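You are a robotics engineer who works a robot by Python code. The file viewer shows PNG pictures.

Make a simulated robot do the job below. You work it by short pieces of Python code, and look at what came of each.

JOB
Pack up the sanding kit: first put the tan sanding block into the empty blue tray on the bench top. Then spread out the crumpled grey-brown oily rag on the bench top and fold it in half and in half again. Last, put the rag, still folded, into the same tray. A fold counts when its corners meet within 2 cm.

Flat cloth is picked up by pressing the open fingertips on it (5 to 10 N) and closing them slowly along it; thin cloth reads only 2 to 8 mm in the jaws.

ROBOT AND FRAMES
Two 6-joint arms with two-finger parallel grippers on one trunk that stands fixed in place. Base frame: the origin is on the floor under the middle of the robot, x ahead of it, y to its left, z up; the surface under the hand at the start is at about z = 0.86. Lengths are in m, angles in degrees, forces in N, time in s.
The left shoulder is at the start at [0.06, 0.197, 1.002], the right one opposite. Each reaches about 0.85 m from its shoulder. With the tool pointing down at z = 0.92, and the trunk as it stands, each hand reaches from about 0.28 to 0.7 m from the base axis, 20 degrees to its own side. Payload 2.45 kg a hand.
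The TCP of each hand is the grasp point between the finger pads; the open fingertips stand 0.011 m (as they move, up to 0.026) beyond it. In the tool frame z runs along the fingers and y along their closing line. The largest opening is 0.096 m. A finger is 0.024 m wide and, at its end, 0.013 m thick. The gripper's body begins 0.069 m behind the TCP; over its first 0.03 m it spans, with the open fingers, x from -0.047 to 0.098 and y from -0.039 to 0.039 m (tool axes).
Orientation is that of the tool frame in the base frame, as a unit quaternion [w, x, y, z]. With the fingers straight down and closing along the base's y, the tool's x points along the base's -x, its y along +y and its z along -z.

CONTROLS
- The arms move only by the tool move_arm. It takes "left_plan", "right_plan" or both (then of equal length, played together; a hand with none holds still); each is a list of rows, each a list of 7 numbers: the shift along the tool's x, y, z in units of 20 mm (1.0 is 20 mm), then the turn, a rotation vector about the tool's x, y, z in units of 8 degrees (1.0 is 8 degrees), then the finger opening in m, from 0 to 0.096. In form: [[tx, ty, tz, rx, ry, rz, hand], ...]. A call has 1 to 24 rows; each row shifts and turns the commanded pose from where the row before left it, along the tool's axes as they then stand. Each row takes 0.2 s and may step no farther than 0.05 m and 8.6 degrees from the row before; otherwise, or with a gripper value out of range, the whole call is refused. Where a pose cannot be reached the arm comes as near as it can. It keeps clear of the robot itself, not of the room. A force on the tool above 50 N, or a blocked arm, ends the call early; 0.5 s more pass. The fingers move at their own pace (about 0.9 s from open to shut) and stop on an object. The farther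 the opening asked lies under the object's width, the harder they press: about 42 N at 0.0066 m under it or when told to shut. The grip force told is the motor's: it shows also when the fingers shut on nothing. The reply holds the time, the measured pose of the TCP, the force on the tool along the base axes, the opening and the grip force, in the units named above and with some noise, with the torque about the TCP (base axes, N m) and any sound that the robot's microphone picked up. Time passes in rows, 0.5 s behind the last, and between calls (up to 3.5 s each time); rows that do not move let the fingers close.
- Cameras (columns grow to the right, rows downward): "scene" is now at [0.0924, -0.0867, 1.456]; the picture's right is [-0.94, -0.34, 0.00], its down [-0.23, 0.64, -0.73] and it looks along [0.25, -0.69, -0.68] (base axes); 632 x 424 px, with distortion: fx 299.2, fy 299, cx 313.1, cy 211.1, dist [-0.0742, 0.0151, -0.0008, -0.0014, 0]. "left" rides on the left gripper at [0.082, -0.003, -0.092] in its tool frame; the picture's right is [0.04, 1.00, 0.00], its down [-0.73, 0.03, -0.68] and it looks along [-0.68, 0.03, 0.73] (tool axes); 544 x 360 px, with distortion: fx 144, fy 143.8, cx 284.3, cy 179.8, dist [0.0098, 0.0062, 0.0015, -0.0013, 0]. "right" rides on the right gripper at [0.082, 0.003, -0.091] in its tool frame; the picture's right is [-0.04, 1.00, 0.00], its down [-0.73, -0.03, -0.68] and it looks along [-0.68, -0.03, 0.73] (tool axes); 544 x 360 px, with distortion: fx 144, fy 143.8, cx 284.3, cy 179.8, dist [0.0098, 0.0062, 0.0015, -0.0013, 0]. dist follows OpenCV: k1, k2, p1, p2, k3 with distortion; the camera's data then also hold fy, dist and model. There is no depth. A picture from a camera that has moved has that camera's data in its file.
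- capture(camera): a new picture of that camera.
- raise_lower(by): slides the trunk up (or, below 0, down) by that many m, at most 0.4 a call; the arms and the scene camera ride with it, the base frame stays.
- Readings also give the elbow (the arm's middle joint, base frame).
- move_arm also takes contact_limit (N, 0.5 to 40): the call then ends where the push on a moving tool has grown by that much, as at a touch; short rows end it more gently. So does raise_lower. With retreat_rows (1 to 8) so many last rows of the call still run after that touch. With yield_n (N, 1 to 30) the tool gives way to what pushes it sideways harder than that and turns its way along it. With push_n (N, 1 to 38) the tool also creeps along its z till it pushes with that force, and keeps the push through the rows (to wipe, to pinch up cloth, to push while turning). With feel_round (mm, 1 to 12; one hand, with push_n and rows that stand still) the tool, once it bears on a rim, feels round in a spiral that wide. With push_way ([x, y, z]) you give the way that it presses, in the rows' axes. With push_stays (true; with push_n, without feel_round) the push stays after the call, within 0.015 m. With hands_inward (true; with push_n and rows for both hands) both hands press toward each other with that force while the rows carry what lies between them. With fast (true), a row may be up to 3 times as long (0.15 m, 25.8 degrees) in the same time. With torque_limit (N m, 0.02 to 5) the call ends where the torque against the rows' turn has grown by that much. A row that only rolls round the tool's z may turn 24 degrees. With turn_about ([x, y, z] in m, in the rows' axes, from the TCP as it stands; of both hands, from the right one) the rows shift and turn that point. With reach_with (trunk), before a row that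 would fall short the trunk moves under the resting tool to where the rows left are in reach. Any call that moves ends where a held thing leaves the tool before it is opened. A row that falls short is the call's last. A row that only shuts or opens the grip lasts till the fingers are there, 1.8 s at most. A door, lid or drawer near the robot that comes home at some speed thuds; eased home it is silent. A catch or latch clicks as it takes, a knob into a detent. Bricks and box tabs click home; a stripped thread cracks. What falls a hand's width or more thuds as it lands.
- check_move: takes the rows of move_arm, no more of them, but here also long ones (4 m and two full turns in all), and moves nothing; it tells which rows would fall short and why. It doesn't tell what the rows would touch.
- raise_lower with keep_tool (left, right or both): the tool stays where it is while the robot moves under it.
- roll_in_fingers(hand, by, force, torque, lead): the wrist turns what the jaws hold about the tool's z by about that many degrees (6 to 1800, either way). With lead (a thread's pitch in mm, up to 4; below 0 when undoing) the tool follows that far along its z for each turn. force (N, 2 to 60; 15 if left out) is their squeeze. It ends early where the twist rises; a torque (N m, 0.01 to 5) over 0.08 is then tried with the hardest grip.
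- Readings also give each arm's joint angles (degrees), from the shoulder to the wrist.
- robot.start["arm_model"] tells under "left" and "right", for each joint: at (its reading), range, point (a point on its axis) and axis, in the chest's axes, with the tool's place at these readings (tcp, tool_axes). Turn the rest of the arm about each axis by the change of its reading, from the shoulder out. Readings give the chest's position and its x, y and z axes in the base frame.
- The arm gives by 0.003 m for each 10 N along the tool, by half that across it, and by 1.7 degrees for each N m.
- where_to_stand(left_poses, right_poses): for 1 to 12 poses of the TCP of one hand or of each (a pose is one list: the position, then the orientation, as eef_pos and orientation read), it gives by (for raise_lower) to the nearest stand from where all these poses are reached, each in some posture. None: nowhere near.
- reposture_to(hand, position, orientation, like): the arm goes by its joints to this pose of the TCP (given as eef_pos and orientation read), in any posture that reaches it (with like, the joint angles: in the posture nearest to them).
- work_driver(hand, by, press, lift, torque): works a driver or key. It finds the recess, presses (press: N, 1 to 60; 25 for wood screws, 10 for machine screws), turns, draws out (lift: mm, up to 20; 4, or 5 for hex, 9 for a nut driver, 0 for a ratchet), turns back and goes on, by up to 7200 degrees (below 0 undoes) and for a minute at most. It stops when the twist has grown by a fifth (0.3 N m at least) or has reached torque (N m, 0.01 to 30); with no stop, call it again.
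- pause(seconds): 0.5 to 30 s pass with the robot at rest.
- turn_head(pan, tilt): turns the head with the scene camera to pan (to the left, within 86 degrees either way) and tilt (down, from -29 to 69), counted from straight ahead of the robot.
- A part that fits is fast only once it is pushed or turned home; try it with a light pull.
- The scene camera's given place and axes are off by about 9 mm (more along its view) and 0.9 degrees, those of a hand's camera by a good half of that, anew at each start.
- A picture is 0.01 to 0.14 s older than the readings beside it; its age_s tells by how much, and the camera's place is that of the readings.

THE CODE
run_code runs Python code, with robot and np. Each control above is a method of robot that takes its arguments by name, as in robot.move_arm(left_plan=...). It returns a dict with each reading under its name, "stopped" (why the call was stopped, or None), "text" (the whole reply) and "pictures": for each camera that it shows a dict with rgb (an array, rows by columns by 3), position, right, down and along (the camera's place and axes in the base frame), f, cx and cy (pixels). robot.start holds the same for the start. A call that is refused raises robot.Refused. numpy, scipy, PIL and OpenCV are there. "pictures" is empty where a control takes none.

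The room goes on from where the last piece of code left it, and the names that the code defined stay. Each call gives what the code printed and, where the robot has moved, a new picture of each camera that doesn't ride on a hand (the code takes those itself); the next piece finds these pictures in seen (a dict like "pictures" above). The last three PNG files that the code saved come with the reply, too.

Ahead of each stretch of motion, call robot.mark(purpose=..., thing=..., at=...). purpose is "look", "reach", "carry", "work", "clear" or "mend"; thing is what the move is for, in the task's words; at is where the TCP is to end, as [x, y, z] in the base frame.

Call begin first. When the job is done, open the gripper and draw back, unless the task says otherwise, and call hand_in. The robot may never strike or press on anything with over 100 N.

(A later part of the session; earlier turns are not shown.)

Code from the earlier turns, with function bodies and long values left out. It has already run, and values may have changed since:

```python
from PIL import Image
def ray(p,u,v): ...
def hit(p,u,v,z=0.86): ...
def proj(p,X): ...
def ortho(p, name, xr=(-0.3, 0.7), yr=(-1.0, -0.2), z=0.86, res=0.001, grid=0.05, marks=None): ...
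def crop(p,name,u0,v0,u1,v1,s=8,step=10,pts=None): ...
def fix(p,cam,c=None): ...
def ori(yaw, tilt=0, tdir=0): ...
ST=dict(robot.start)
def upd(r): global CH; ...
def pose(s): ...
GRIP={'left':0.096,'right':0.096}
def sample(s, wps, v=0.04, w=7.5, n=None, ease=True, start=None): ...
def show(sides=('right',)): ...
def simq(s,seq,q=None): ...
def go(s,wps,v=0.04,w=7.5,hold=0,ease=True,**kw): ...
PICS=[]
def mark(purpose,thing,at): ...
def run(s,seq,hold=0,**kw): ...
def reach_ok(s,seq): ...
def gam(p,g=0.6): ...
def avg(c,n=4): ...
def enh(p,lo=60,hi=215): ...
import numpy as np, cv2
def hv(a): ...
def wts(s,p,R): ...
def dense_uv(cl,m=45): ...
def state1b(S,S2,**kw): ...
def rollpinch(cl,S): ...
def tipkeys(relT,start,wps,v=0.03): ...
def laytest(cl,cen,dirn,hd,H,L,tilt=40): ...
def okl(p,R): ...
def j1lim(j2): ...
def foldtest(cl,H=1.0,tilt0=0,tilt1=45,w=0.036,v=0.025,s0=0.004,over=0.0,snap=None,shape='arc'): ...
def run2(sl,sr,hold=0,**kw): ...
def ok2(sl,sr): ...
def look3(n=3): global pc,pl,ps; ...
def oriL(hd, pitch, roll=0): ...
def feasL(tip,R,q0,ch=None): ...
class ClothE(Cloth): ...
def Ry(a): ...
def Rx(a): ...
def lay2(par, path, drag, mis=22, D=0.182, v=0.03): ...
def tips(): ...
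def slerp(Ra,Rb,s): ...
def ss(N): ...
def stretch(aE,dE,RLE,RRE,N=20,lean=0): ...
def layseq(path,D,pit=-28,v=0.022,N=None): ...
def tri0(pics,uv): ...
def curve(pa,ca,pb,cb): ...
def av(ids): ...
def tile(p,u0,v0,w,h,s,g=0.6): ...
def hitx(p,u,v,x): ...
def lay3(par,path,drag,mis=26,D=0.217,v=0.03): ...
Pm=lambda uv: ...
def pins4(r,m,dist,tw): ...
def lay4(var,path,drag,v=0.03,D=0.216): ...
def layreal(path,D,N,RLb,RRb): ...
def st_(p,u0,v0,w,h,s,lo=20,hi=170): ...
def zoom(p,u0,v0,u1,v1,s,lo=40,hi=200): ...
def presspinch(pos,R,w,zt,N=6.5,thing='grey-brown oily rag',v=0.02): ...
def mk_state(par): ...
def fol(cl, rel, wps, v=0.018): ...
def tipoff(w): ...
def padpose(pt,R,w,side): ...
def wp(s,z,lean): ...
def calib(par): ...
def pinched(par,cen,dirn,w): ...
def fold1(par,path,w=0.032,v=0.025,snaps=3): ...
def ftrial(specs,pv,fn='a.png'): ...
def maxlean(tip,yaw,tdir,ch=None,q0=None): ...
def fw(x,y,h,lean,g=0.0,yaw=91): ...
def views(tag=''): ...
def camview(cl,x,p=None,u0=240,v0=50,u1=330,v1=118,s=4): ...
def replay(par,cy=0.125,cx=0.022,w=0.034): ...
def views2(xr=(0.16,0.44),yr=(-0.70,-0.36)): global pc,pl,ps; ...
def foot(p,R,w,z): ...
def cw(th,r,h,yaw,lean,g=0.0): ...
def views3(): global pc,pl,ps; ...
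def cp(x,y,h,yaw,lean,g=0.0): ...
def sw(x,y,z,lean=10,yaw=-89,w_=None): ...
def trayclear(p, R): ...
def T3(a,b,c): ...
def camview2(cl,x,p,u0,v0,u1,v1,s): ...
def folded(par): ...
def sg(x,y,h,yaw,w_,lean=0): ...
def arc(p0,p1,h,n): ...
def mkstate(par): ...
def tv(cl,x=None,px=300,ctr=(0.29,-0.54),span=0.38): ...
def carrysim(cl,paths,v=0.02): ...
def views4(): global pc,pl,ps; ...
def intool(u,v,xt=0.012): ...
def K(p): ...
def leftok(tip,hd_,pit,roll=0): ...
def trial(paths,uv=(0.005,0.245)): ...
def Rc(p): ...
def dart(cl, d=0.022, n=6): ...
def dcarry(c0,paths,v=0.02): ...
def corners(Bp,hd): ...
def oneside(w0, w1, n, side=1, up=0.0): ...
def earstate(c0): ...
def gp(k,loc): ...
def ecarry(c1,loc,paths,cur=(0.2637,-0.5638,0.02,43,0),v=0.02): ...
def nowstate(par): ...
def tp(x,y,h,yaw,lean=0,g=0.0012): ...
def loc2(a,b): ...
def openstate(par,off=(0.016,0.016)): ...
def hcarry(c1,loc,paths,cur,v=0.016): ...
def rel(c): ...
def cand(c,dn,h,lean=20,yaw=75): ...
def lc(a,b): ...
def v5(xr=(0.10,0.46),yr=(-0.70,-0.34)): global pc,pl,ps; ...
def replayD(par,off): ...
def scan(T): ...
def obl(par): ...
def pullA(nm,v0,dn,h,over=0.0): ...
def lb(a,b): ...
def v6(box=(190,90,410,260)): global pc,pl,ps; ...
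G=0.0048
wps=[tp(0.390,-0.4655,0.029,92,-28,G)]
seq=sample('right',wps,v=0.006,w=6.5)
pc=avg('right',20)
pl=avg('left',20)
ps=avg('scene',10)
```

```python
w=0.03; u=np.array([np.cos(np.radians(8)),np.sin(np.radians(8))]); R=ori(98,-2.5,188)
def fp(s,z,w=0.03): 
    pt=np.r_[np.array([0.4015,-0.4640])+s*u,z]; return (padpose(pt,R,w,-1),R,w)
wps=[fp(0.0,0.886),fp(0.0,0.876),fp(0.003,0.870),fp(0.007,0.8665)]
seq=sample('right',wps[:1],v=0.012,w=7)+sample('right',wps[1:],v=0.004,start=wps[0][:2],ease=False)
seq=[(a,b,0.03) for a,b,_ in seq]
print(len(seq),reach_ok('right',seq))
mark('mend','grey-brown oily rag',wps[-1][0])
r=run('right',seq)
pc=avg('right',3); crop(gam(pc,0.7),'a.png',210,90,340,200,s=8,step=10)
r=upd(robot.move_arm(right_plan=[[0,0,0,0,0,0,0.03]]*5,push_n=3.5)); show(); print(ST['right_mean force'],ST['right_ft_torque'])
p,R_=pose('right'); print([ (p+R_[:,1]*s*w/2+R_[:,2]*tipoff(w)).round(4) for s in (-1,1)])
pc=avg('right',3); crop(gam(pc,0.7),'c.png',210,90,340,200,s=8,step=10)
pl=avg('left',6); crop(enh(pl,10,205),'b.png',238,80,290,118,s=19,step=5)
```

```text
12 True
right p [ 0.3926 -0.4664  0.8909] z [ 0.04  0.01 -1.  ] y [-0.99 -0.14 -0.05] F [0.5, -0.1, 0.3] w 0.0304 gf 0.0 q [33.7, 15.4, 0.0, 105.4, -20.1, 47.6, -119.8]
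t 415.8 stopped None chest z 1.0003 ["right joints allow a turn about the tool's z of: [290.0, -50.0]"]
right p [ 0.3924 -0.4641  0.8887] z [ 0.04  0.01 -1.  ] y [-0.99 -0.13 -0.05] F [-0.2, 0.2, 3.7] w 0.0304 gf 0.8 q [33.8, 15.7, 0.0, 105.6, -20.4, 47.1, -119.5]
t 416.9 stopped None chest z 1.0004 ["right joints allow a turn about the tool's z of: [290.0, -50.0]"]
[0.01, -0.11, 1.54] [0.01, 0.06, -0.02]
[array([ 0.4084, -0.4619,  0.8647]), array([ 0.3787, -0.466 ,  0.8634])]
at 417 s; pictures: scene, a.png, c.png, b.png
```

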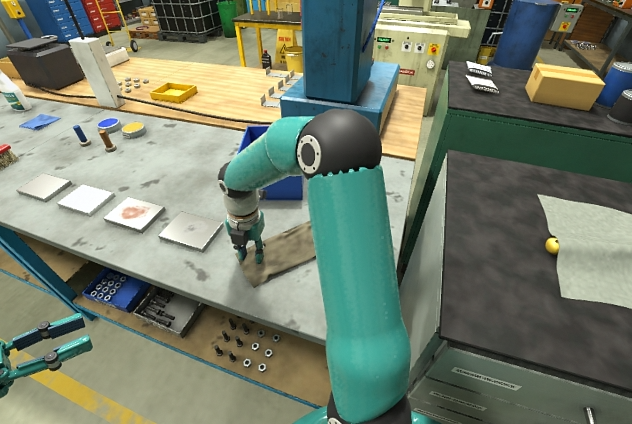

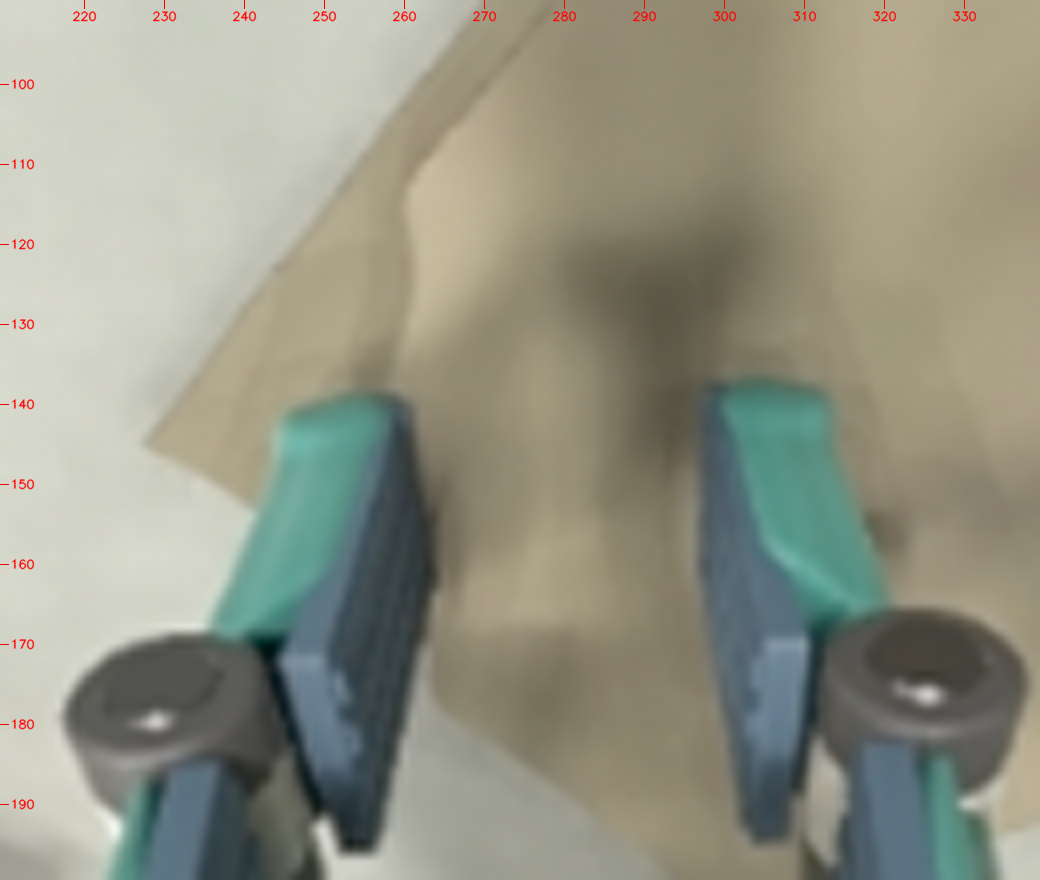

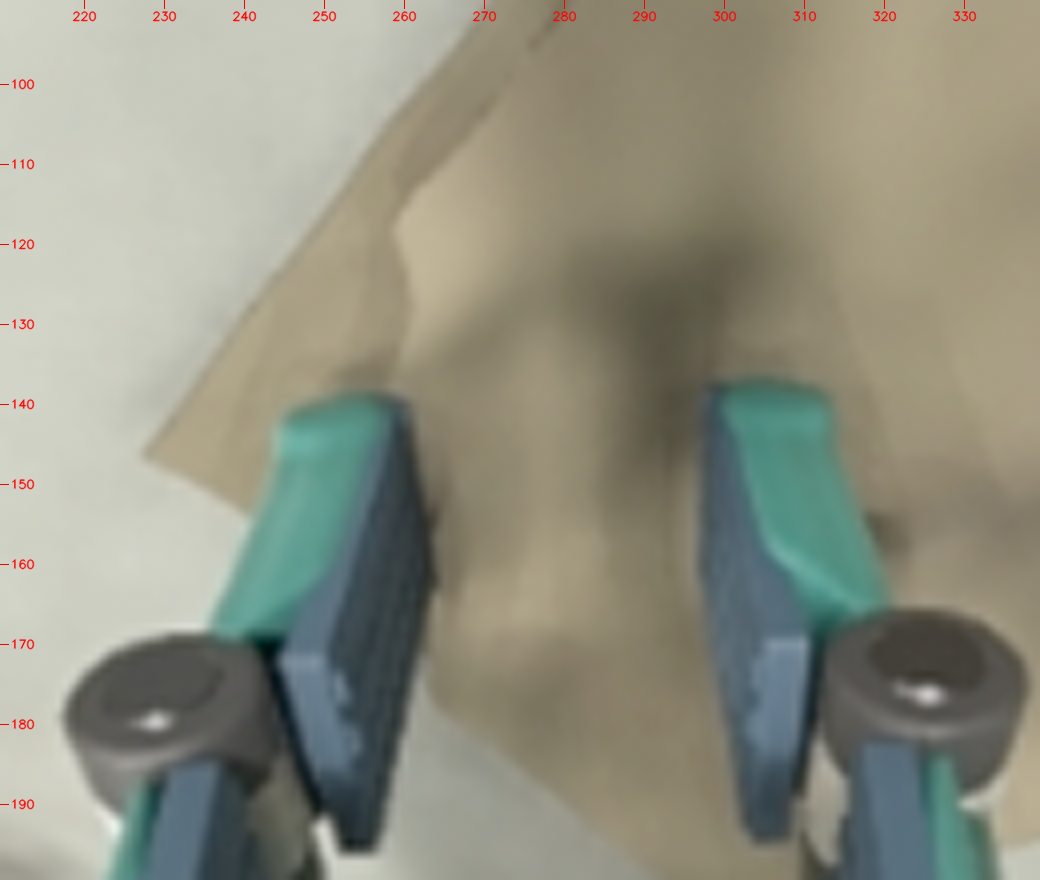

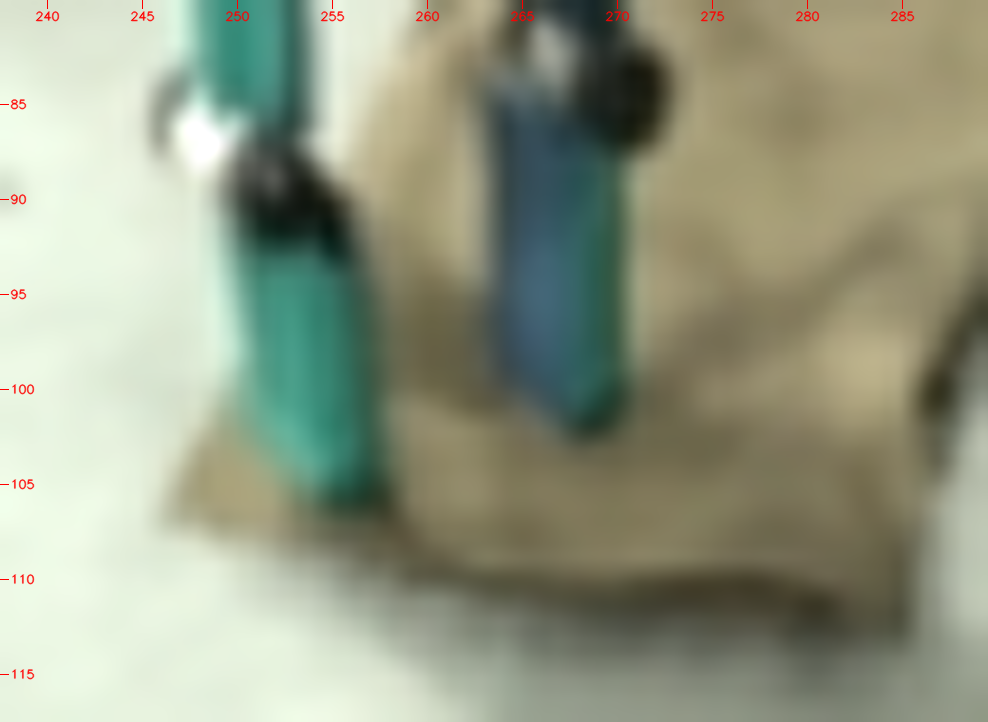

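```python
rows=oneside(0.030,0.045,4)
for i,rw in enumerate(rows): rw[3]=-(1.0/8 if i<2 else 0)
mark('mend','grey-brown oily rag',[0.40,-0.463,0.887])
r=upd(robot.move_arm(right_plan=rows+[[0,0,0,0,0,0,0.045]]*2,push_n=3.5)); GRIP['right']=0.045; show(); print(ST['right_ft_torque'])
pcx=avg('right',3); crop(gam(pcx,0.7),'a.png',210,90,340,200,s=8,step=10)
p,R=pose('right')
r=go('right',[(p+np.array([0,0,0.02]),R,0.045)],v=0.008)
pc=avg('right',6); crop(gam(pc,0.7),'c.png',210,80,340,190,s=8,step=10)
pl=avg('left',6); crop(enh(pl,10,205),'b.png',238,80,290,118,s=19,step=5)
```

```text
right p [ 0.3999 -0.4627  0.8869] z [ 0.01  0.   -1.  ] y [-0.99 -0.13 -0.01] F [-0.4, -0.4, 4.3] w 0.0455 gf 0.8 q [32.5, 17.9, 0.0, 102.7, -21.6, 50.2, -117.6]
t 418.3 stopped None chest z 1.0004 ["right joints allow a turn about the tool's z of: [290.0, -50.0]"]
[-0.06, 0.1, -0.01]
right p [ 0.3985 -0.4635  0.9062] z [ 0.01  0.   -1.  ] y [-0.99 -0.13 -0.01] F [-0.7, 0.3, 0.5] w 0.045 gf 0.0 q [31.7, 16.1, 0.0, 101.6, -20.7, 53.0, -118.2]
t 419.7 stopped None chest z 1.0003 ["right joints allow a turn about the tool's z of: [290.0, -50.0]"]
at 420 s; pictures: scene, a.png, c.png, b.png
```

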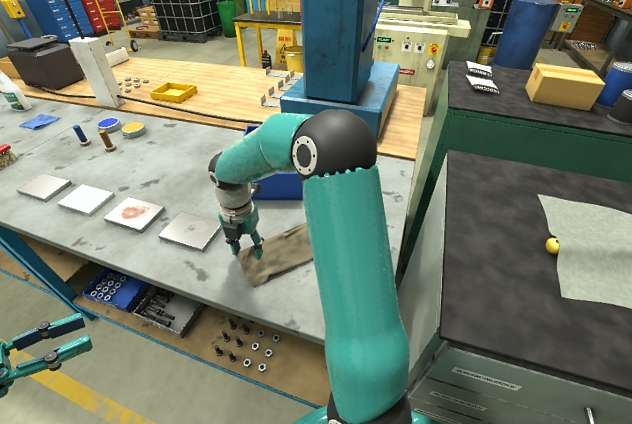

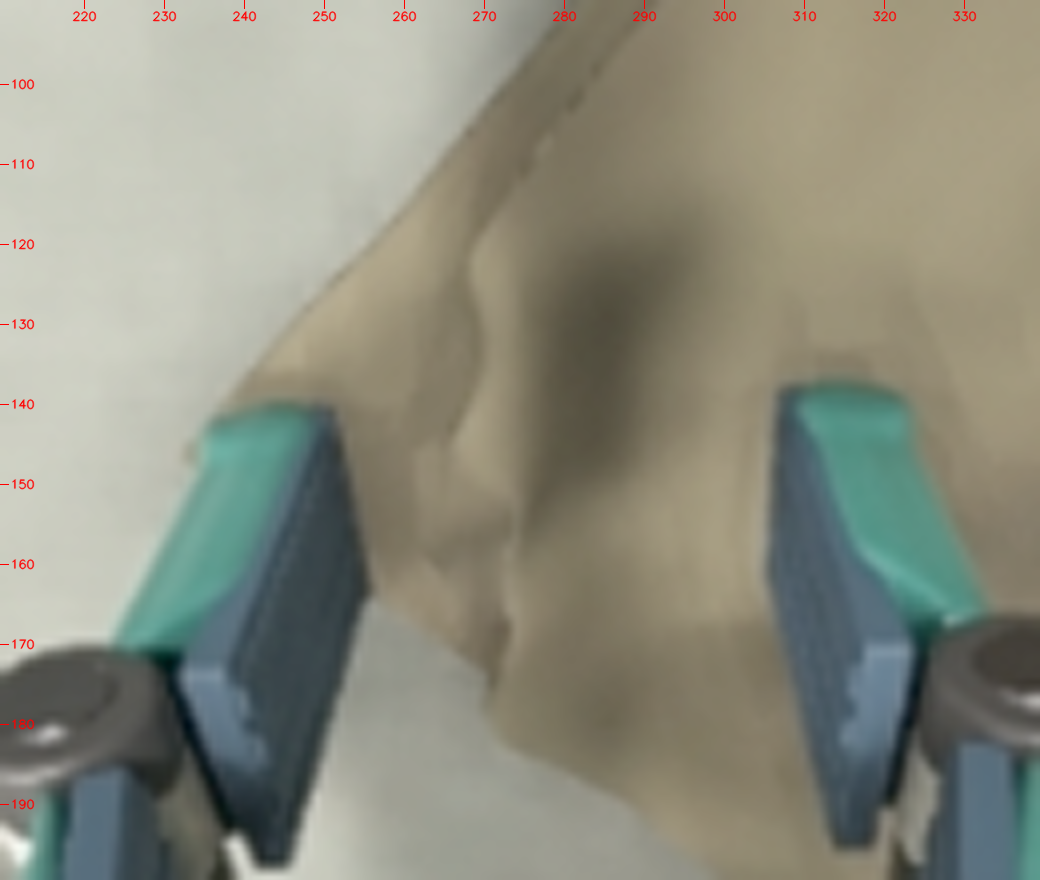

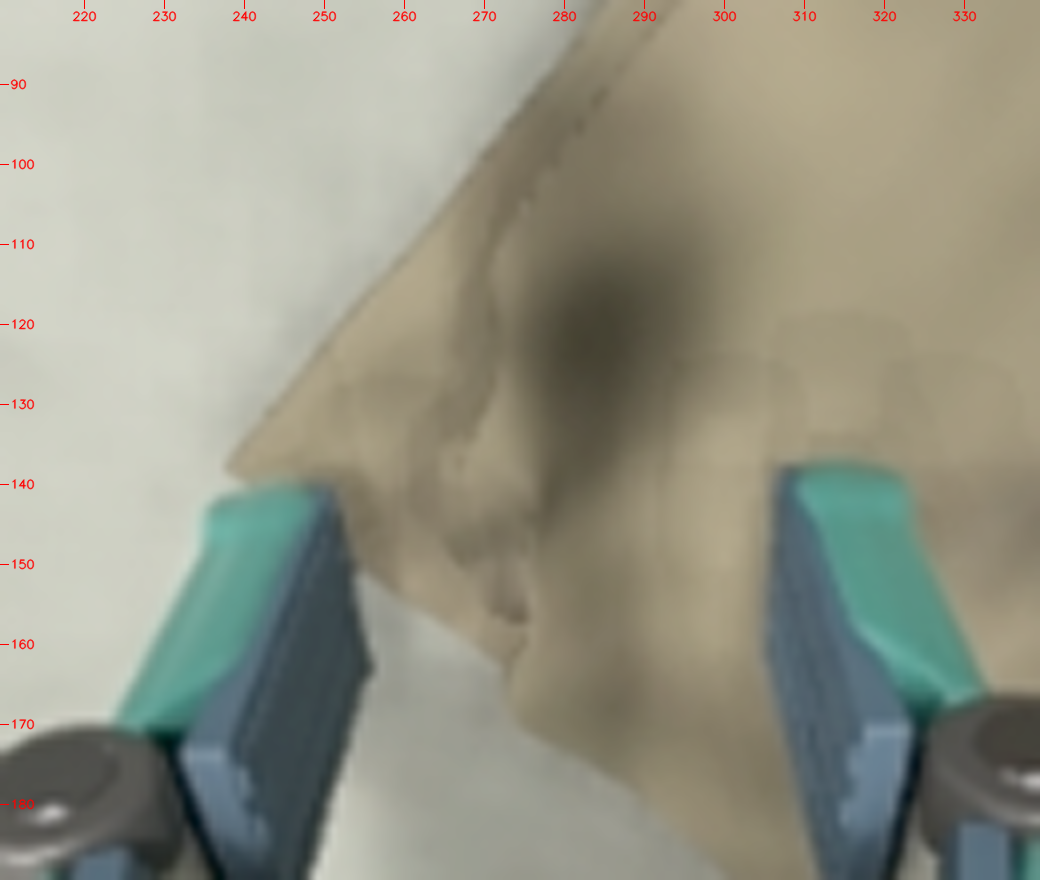

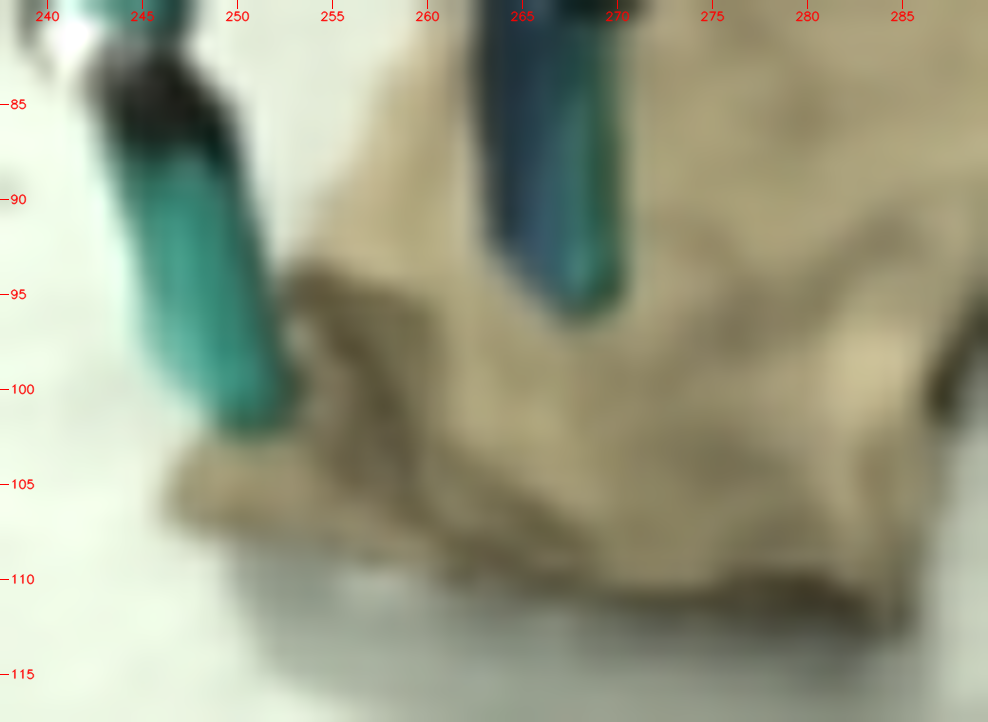

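```python
ear=np.array([0.410,-0.463,0.869])
def campose(yaw,tilt,cam):
    R=ori(yaw,tilt,yaw); return np.array(cam)-R@np.array([0.082,0.003,-0.091]),R
for yaw,tilt,az,d,zc in [(125,38,-35,0.072,0.925),(130,38,-30,0.072,0.925),(135,40,-25,0.07,0.922),(120,35,-40,0.07,0.93)]:
    cam=np.r_[ear[:2]+d*np.array([np.cos(np.radians(az)),np.sin(np.radians(az))]),zc]
    p_,R_=campose(yaw,tilt,cam); seq=sample('right',[(p_,R_,0.045)],v=0.025,w=7); q=simq('right',seq)
    print(yaw,tilt,p_.round(3),'tip',(p_+R_[:,2]*0.024).round(3),q[-1].round(0),q[:,7].max().round(1),trayclear(p_,R_))
```

```text
125 38 [ 0.402 -0.404  0.904] tip [ 0.394 -0.392  0.885] [  33.   35.    0.   76.   -1.   92. -154.    0.] 0.0 0.1279
130 38 [ 0.397 -0.405  0.904] tip [ 0.388 -0.393  0.885] [  32.   35.    0.   77.   -4.   93. -157.    0.] 0.0 0.1293
135 40 [ 0.39  -0.405  0.905] tip [ 0.379 -0.394  0.887] [  32.   36.    0.   76.   -6.   96. -161.    0.] 0.0 0.1329
120 35 [ 0.407 -0.403  0.902] tip [ 0.4   -0.391  0.883] [  33.   33.    0.   79.   -0.   88. -150.    0.] 0.0 0.1286
at 420 s; pictures: none, as the robot has not moved
```

```python
cam=np.r_[ear[:2]+0.072*np.array([np.cos(np.radians(-30)),np.sin(np.radians(-30))]),0.925]
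p_,R_=campose(130,38,cam); seq=sample('right',[(p_,R_,0.045)],v=0.025,w=7)
mark('look','grey-brown oily rag',p_)
if reach_ok('right',seq): r=run('right',seq)
pc=avg('right',12); u0,v0=proj(pc,[ear])[0].astype(int); print(u0,v0)
crop(enh(pc,30,200),'c.png',max(0,u0-75),max(0,v0-60),u0+75,v0+70,s=8,step=10)
crop(gam(pc,0.8),'a.png',0,0,544,260,s=2,step=20)
```

```text
right p [ 0.3967 -0.4036  0.9033] z [-0.4   0.47 -0.79] y [-0.76 -0.65  0.  ] F [0.0, -0.1, -0.2] w 0.045 gf 0.0 q [32.0, 35.3, 0.0, 76.5, -3.9, 93.4, -157.4]
t 422.0 stopped None chest z 1.0003 ["right joints allow a turn about the tool's z of: [330.0, -10.0]"]
339 54
at 422 s; pictures: scene, c.png, a.png
```

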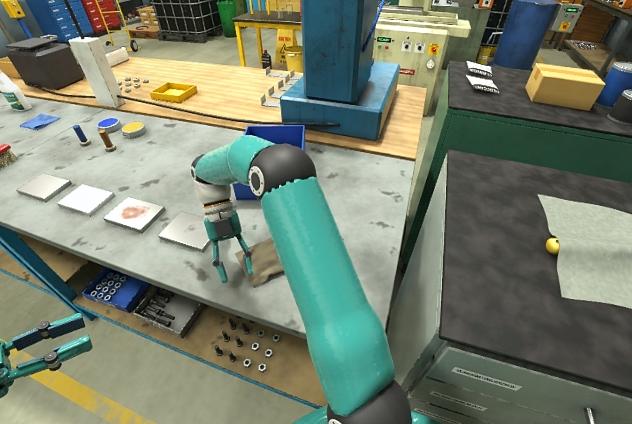

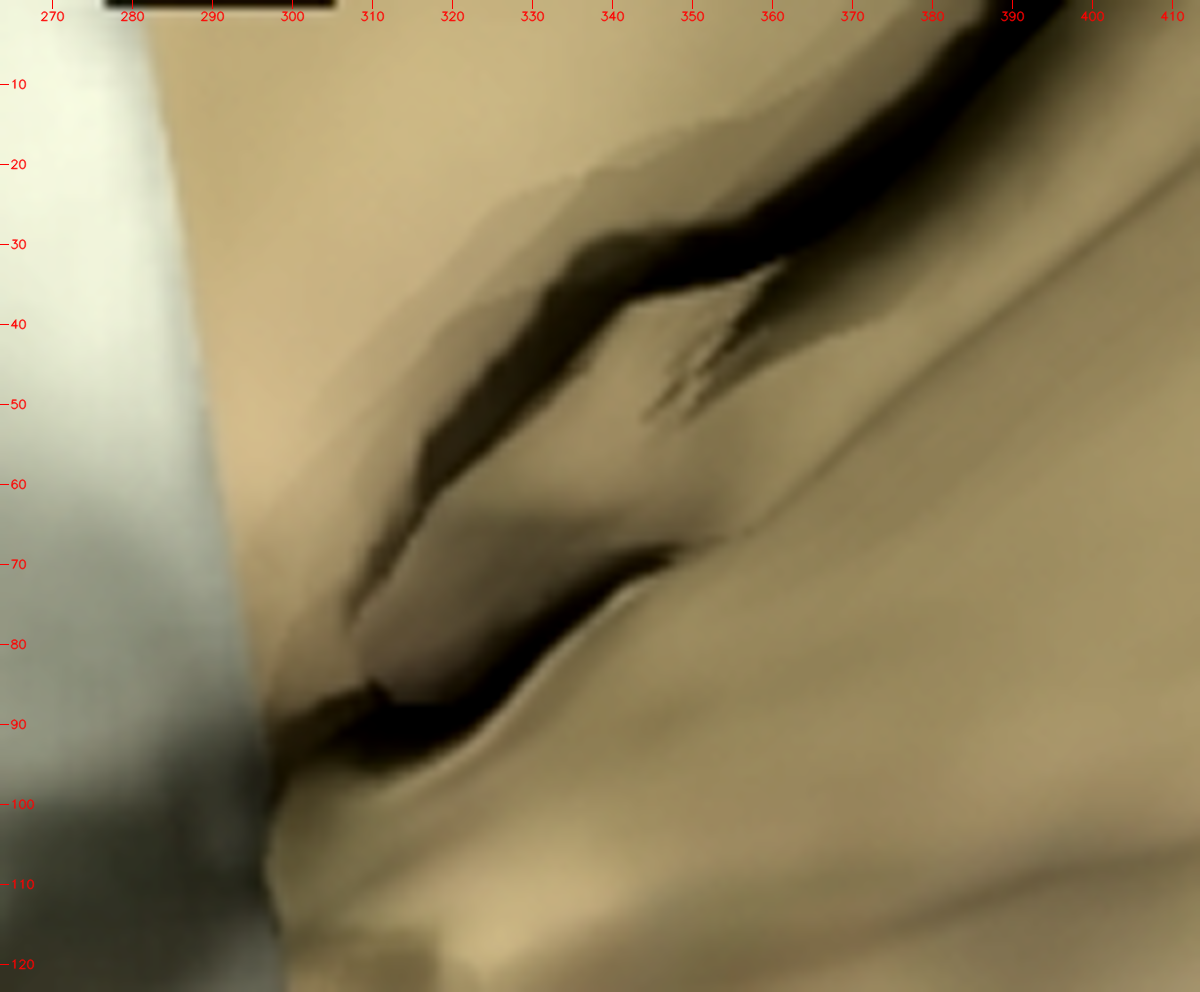

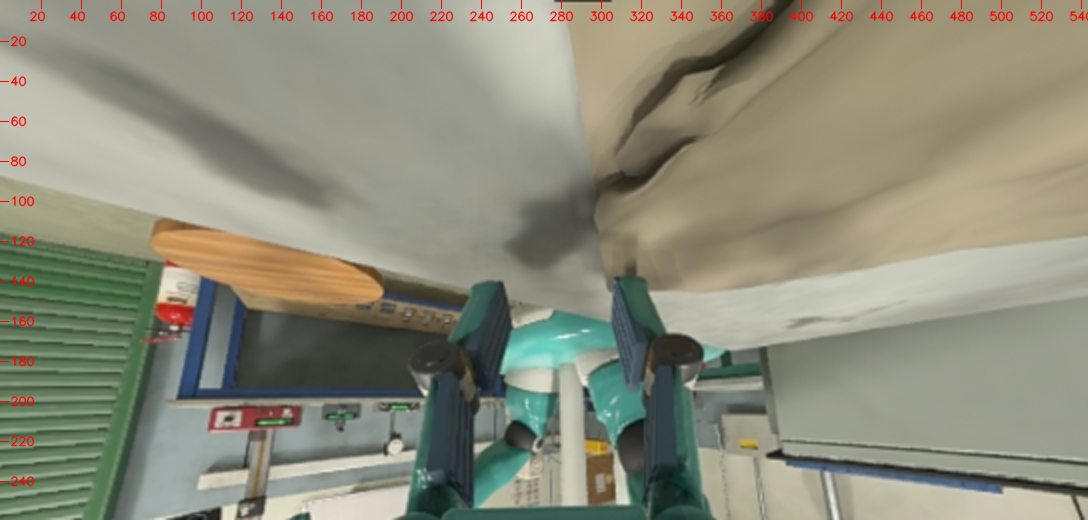

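```python
pF=pc
im=np.asarray(gam(pF,0.75)['rgb']).astype(np.uint8)[0:125,270:440][::-1,::-1]
Image.fromarray(cv2.resize(im,None,fx=7,fy=7,interpolation=cv2.INTER_CUBIC)).save('c.png')
# earlier view from above
idx=[i for i,(c_,p) in enumerate(PICS) if c_=='right']
cur_=np.array(pF['position']); prev=[PICS[i][1] for i in idx[::-1] if np.linalg.norm(np.array(PICS[i][1]['position'])-cur_)>0.03][:6]
pV=dict(fix(prev[0],'right')); pV['rgb']=np.mean([np.asarray(p['rgb']).astype(float) for p in prev],0).astype(np.uint8)
crop(enh(pV,60,190),'b.png',232,95,302,180,s=12,step=5)
for z in (0.862,0.868):
    pass
a=ortho(pF,None,xr=(0.37,0.45),yr=(-0.51,-0.42),z=0.866,res=0.00013,grid=0); b=ortho(pV,None,xr=(0.37,0.45),yr=(-0.51,-0.42),z=0.866,res=0.00013,grid=0)
Image.fromarray(np.hstack([a,b])).save('a.png')
```

```text
at 422 s; pictures: c.png, b.png, a.png
```

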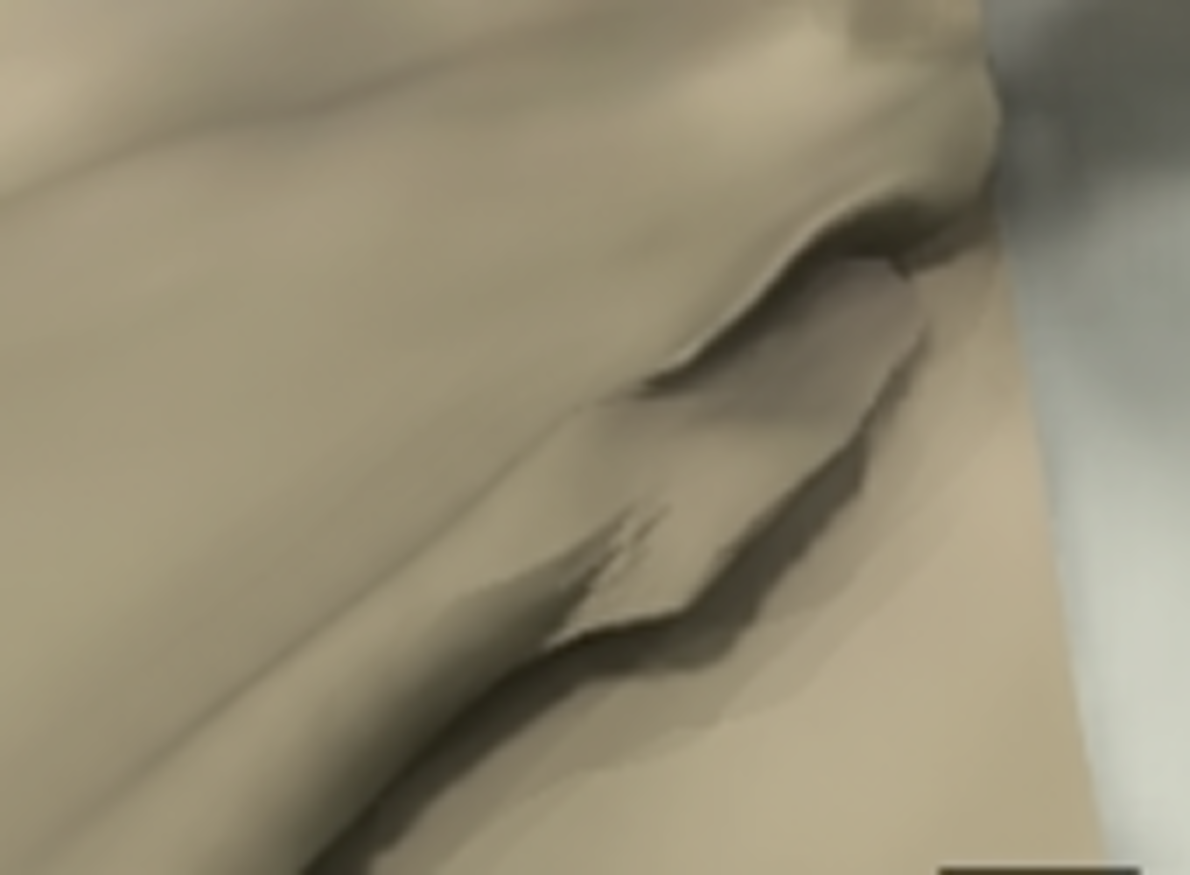

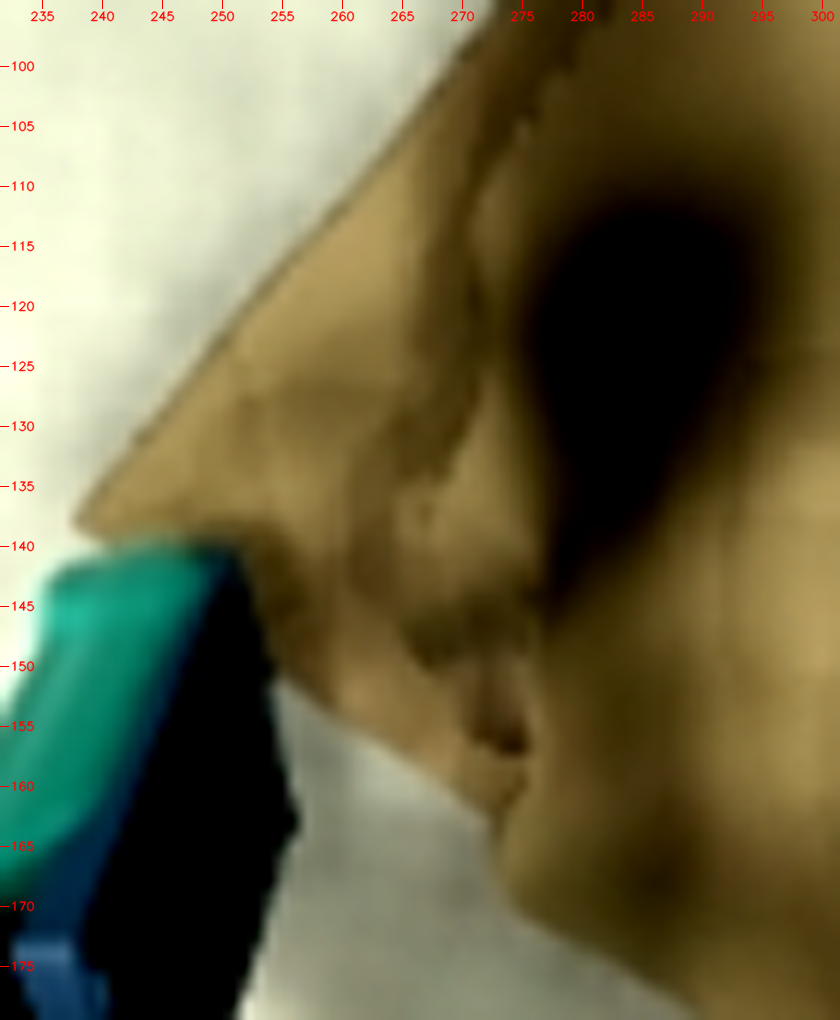

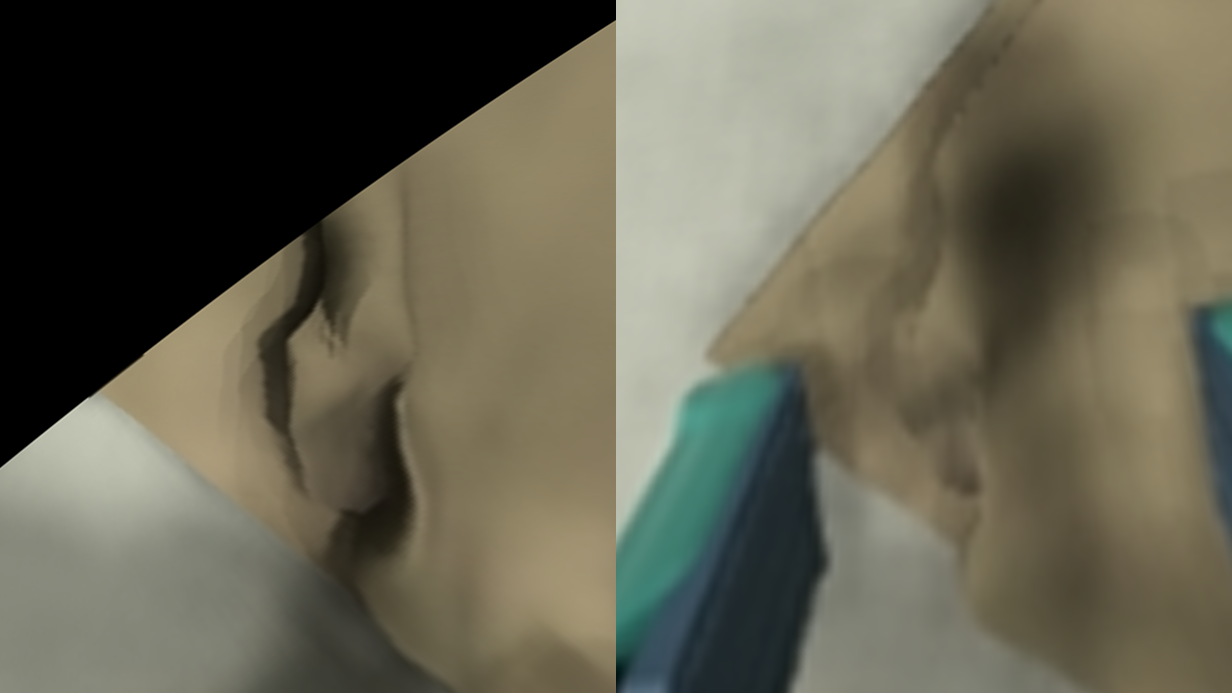

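```python
for nm,a,b in [('tip',(341,37),(266,137)),('lobe2',(317,61),(266.5,148)),('lobe3',(309,85),(273,157)),('cusp',(348,68),(276.5,146)),('ridgeN',(322,91),(276,160)),('edgeN',(296.5,108),(273.5,168)),('lobe1',(360,32),(270.5,131))]:
    X,er=tri0([pF,pV],[a,b]); print(nm,X.round(4),round(er,4))
# ridge line: points of the silhouette in pF, on the plane x=0.402
for uv in [(410,20),(390,36),(370,53),(355,66),(335,79),(315,96)]:
    d=ray(pF,*uv); o=np.array(pF['position']); print(uv,[(o+d*(x-o[0])/d[0]).round(4).tolist() for x in (0.400,0.403)])
```

```text
tip [ 0.4125 -0.4659  0.8648] 0.0007
lobe2 [ 0.4121 -0.4541  0.8643] 0.0007
lobe3 [ 0.4053 -0.4438  0.8647] 0.0012
cusp [ 0.4025 -0.4622  0.8705] 0.0006
ridgeN [ 0.4021 -0.4477  0.8717] 0.0008
edgeN [ 0.4044 -0.4334  0.8712] 0.0021
lobe1 [ 0.4085 -0.4716  0.8648] 0.0011
(410, 20) [[0.4, -0.483, 0.8679], [0.403, -0.4832, 0.8709]]
(390, 36) [[0.4, -0.4775, 0.8679], [0.403, -0.478, 0.8709]]
(370, 53) [[0.4, -0.4708, 0.8685], [0.403, -0.4715, 0.8715]]
(355, 66) [[0.4, -0.4646, 0.8692], [0.403, -0.4657, 0.8721]]
(335, 79) [[0.4, -0.4549, 0.868], [0.403, -0.4565, 0.871]]
(315, 96) [[0.4, -0.4422, 0.8691], [0.403, -0.4444, 0.872]]
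at 422 s; pictures: none, as the robot has not moved
```

```python
w=0.03; R=ori(94,0)
def fp(x,z,y=-0.460): return (padpose([x,y,z],R,w,-1),R,w)
wps=[fp(0.4068,0.892),fp(0.4068,0.8785)]
seq=sample('right',wps,v=0.02,w=7)
mark('mend','grey-brown oily rag',fp(0.4068,0.863)[0])
if reach_ok('right',seq): r=run('right',seq)
p,R_=pose('right'); print([ (p+R_[:,1]*s*w/2+R_[:,2]*tipoff(w)).round(4) for s in (-1,1)])
pc=avg('right',6); fe=p-R_[:,1]*w/2+R_[:,2]*tipoff(w)
ptsx=[[0.4125,-0.4659,0.8648],[0.4121,-0.4541,0.8643],[0.4025,-0.4622,0.8705]]+[np.r_[(fe+R_[:,0]*a)[:2],0.8648] for a in (-0.012,0.012)]+[fe+R_[:,0]*0.012]
crop(enh(pc,30,195),'c.png',230,105,320,190,s=12,step=5,pts=proj(pc,ptsx))
```

```text
right p [ 0.3944 -0.4612  0.9017] z [ 0.01  0.   -1.  ] y [-1.   -0.07 -0.01] F [0.0, 0.0, -0.5] w 0.0304 gf 0.1 q [32.0, 15.5, 0.0, 103.4, -21.4, 52.0, -114.0]
t 424.4 stopped None chest z 1.0003 ["right joints allow a turn about the tool's z of: [280.0, -50.0]"]
[array([ 0.4095, -0.4602,  0.8771]), array([ 0.3796, -0.4622,  0.8769])]
at 424 s; pictures: scene, c.png
```

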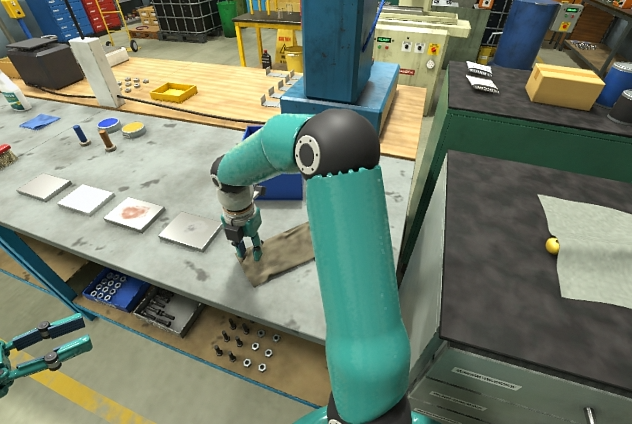

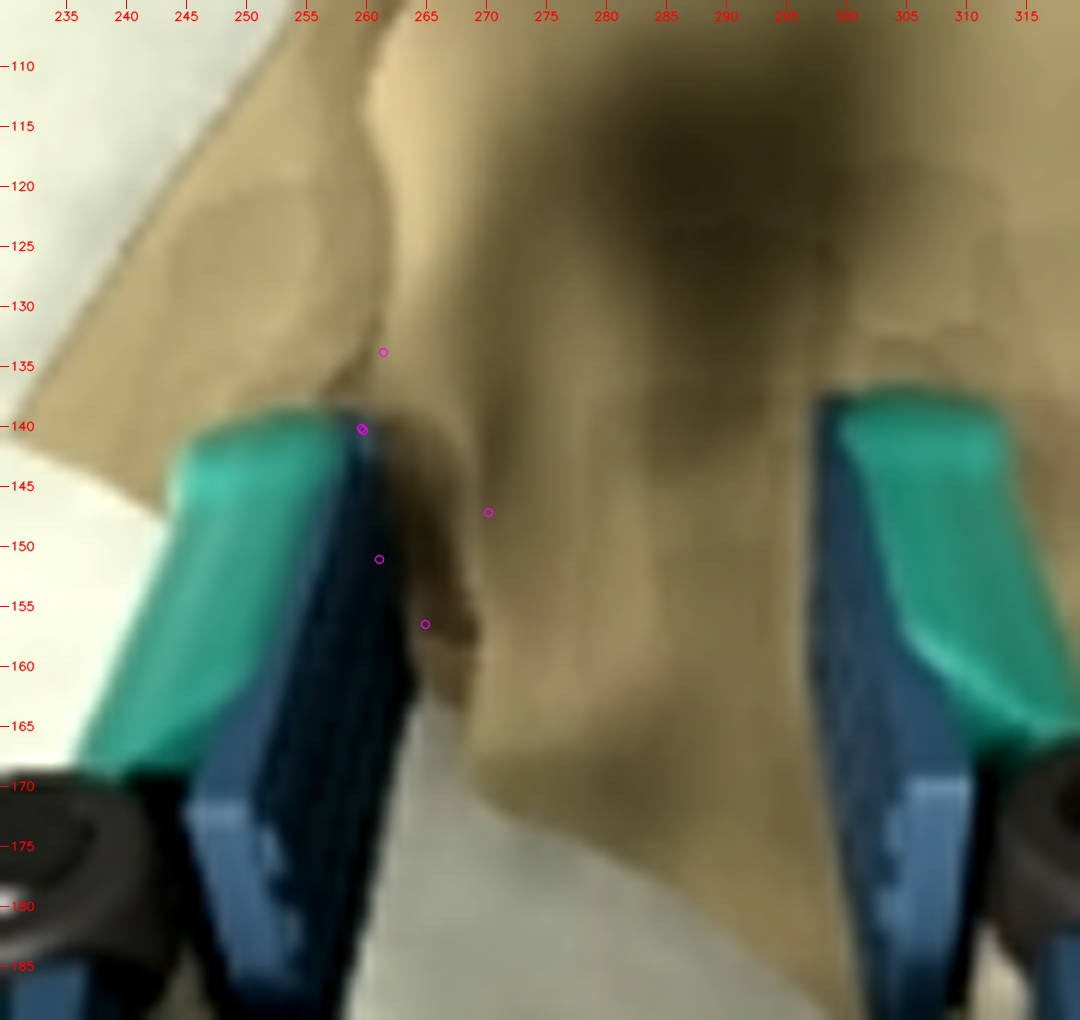

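```python
mark('mend','grey-brown oily rag',[0.405,-0.46,0.886])
r=upd(robot.move_arm(right_plan=[[0,0,0.3,0.06,0,0,0.03],[0,0,0.25,0,0,0,0.03],[0,0,0.1,0,0,0,0.03]])); 
r=upd(robot.move_arm(right_plan=[[0,0,0,0,0,0,0.03]]*4,push_n=5)); show(); print(ST['right_ft_torque'])
p,R_=pose('right'); print([ (p+R_[:,1]*s*w/2+R_[:,2]*tipoff(w)).round(4) for s in (-1,1)])
pcx=avg('right',4); crop(enh(pcx,30,195),'c.png',230,105,320,190,s=12,step=5)
```

```text
right p [ 0.3941 -0.4605  0.8879] z [ 0.01  0.   -1.  ] y [-1.   -0.07 -0.01] F [-0.5, -0.2, 5.9] w 0.0304 gf 0.1 q [32.5, 16.8, 0.0, 104.2, -21.9, 49.5, -113.6]
t 426.3 stopped None chest z 1.0004 ["right joints allow a turn about the tool's z of: [280.0, -60.0]"]
[0.0, -0.06, 0.03]
[array([ 0.4092, -0.4595,  0.8633]), array([ 0.3793, -0.4615,  0.8631])]
at 426 s; pictures: scene, c.png
```

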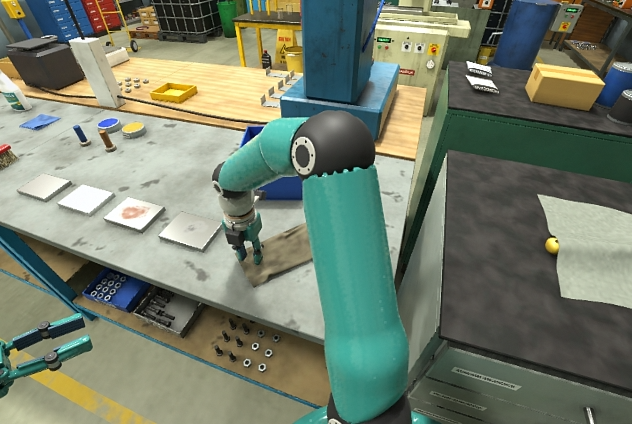

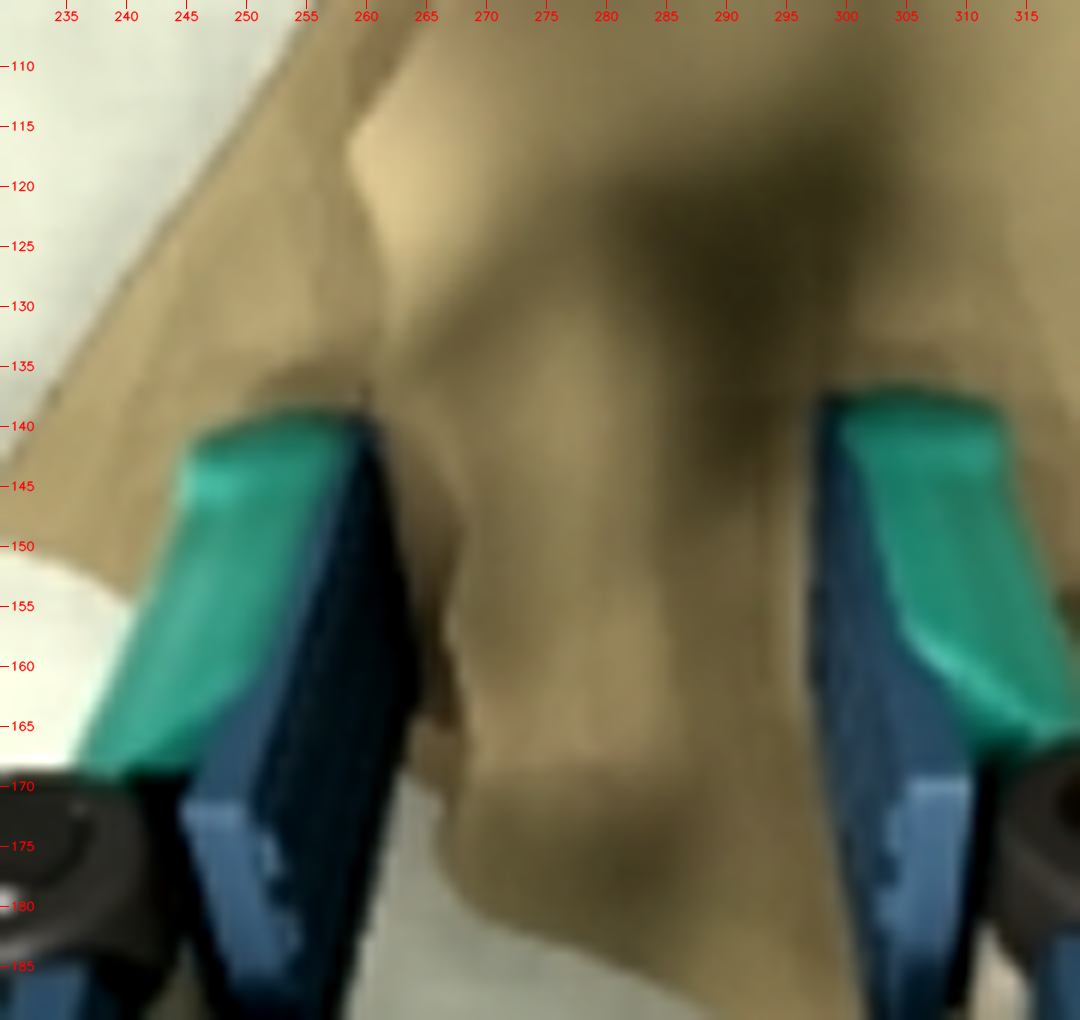

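```python
rows=oneside(0.030,0.052,6)
r=upd(robot.move_arm(right_plan=rows+[[0,0,0,0,0,0,0.052]]*2,push_n=5)); GRIP['right']=0.052; show(); print(ST['right_ft_torque'])
pcx=avg('right',4); crop(enh(pcx,30,195),'c.png',220,95,335,195,s=10,step=5)
pl=avg('left',6); crop(enh(pl,10,205),'b.png',238,80,290,118,s=19,step=5)
```

```text
right p [ 0.4051 -0.4618  0.8851] z [ 0.01  0.   -1.  ] y [-1.   -0.07 -0.01] F [-1.0, 0.6, 4.7] w 0.0524 gf 1.4 q [31.8, 18.4, 0.0, 102.4, -21.9, 50.0, -112.8]
t 428.1 stopped None chest z 1.0003 ["right joints allow a turn about the tool's z of: [280.0, -60.0]"]
[0.01, 0.12, 0.04]
at 428 s; pictures: scene, c.png, b.png
```

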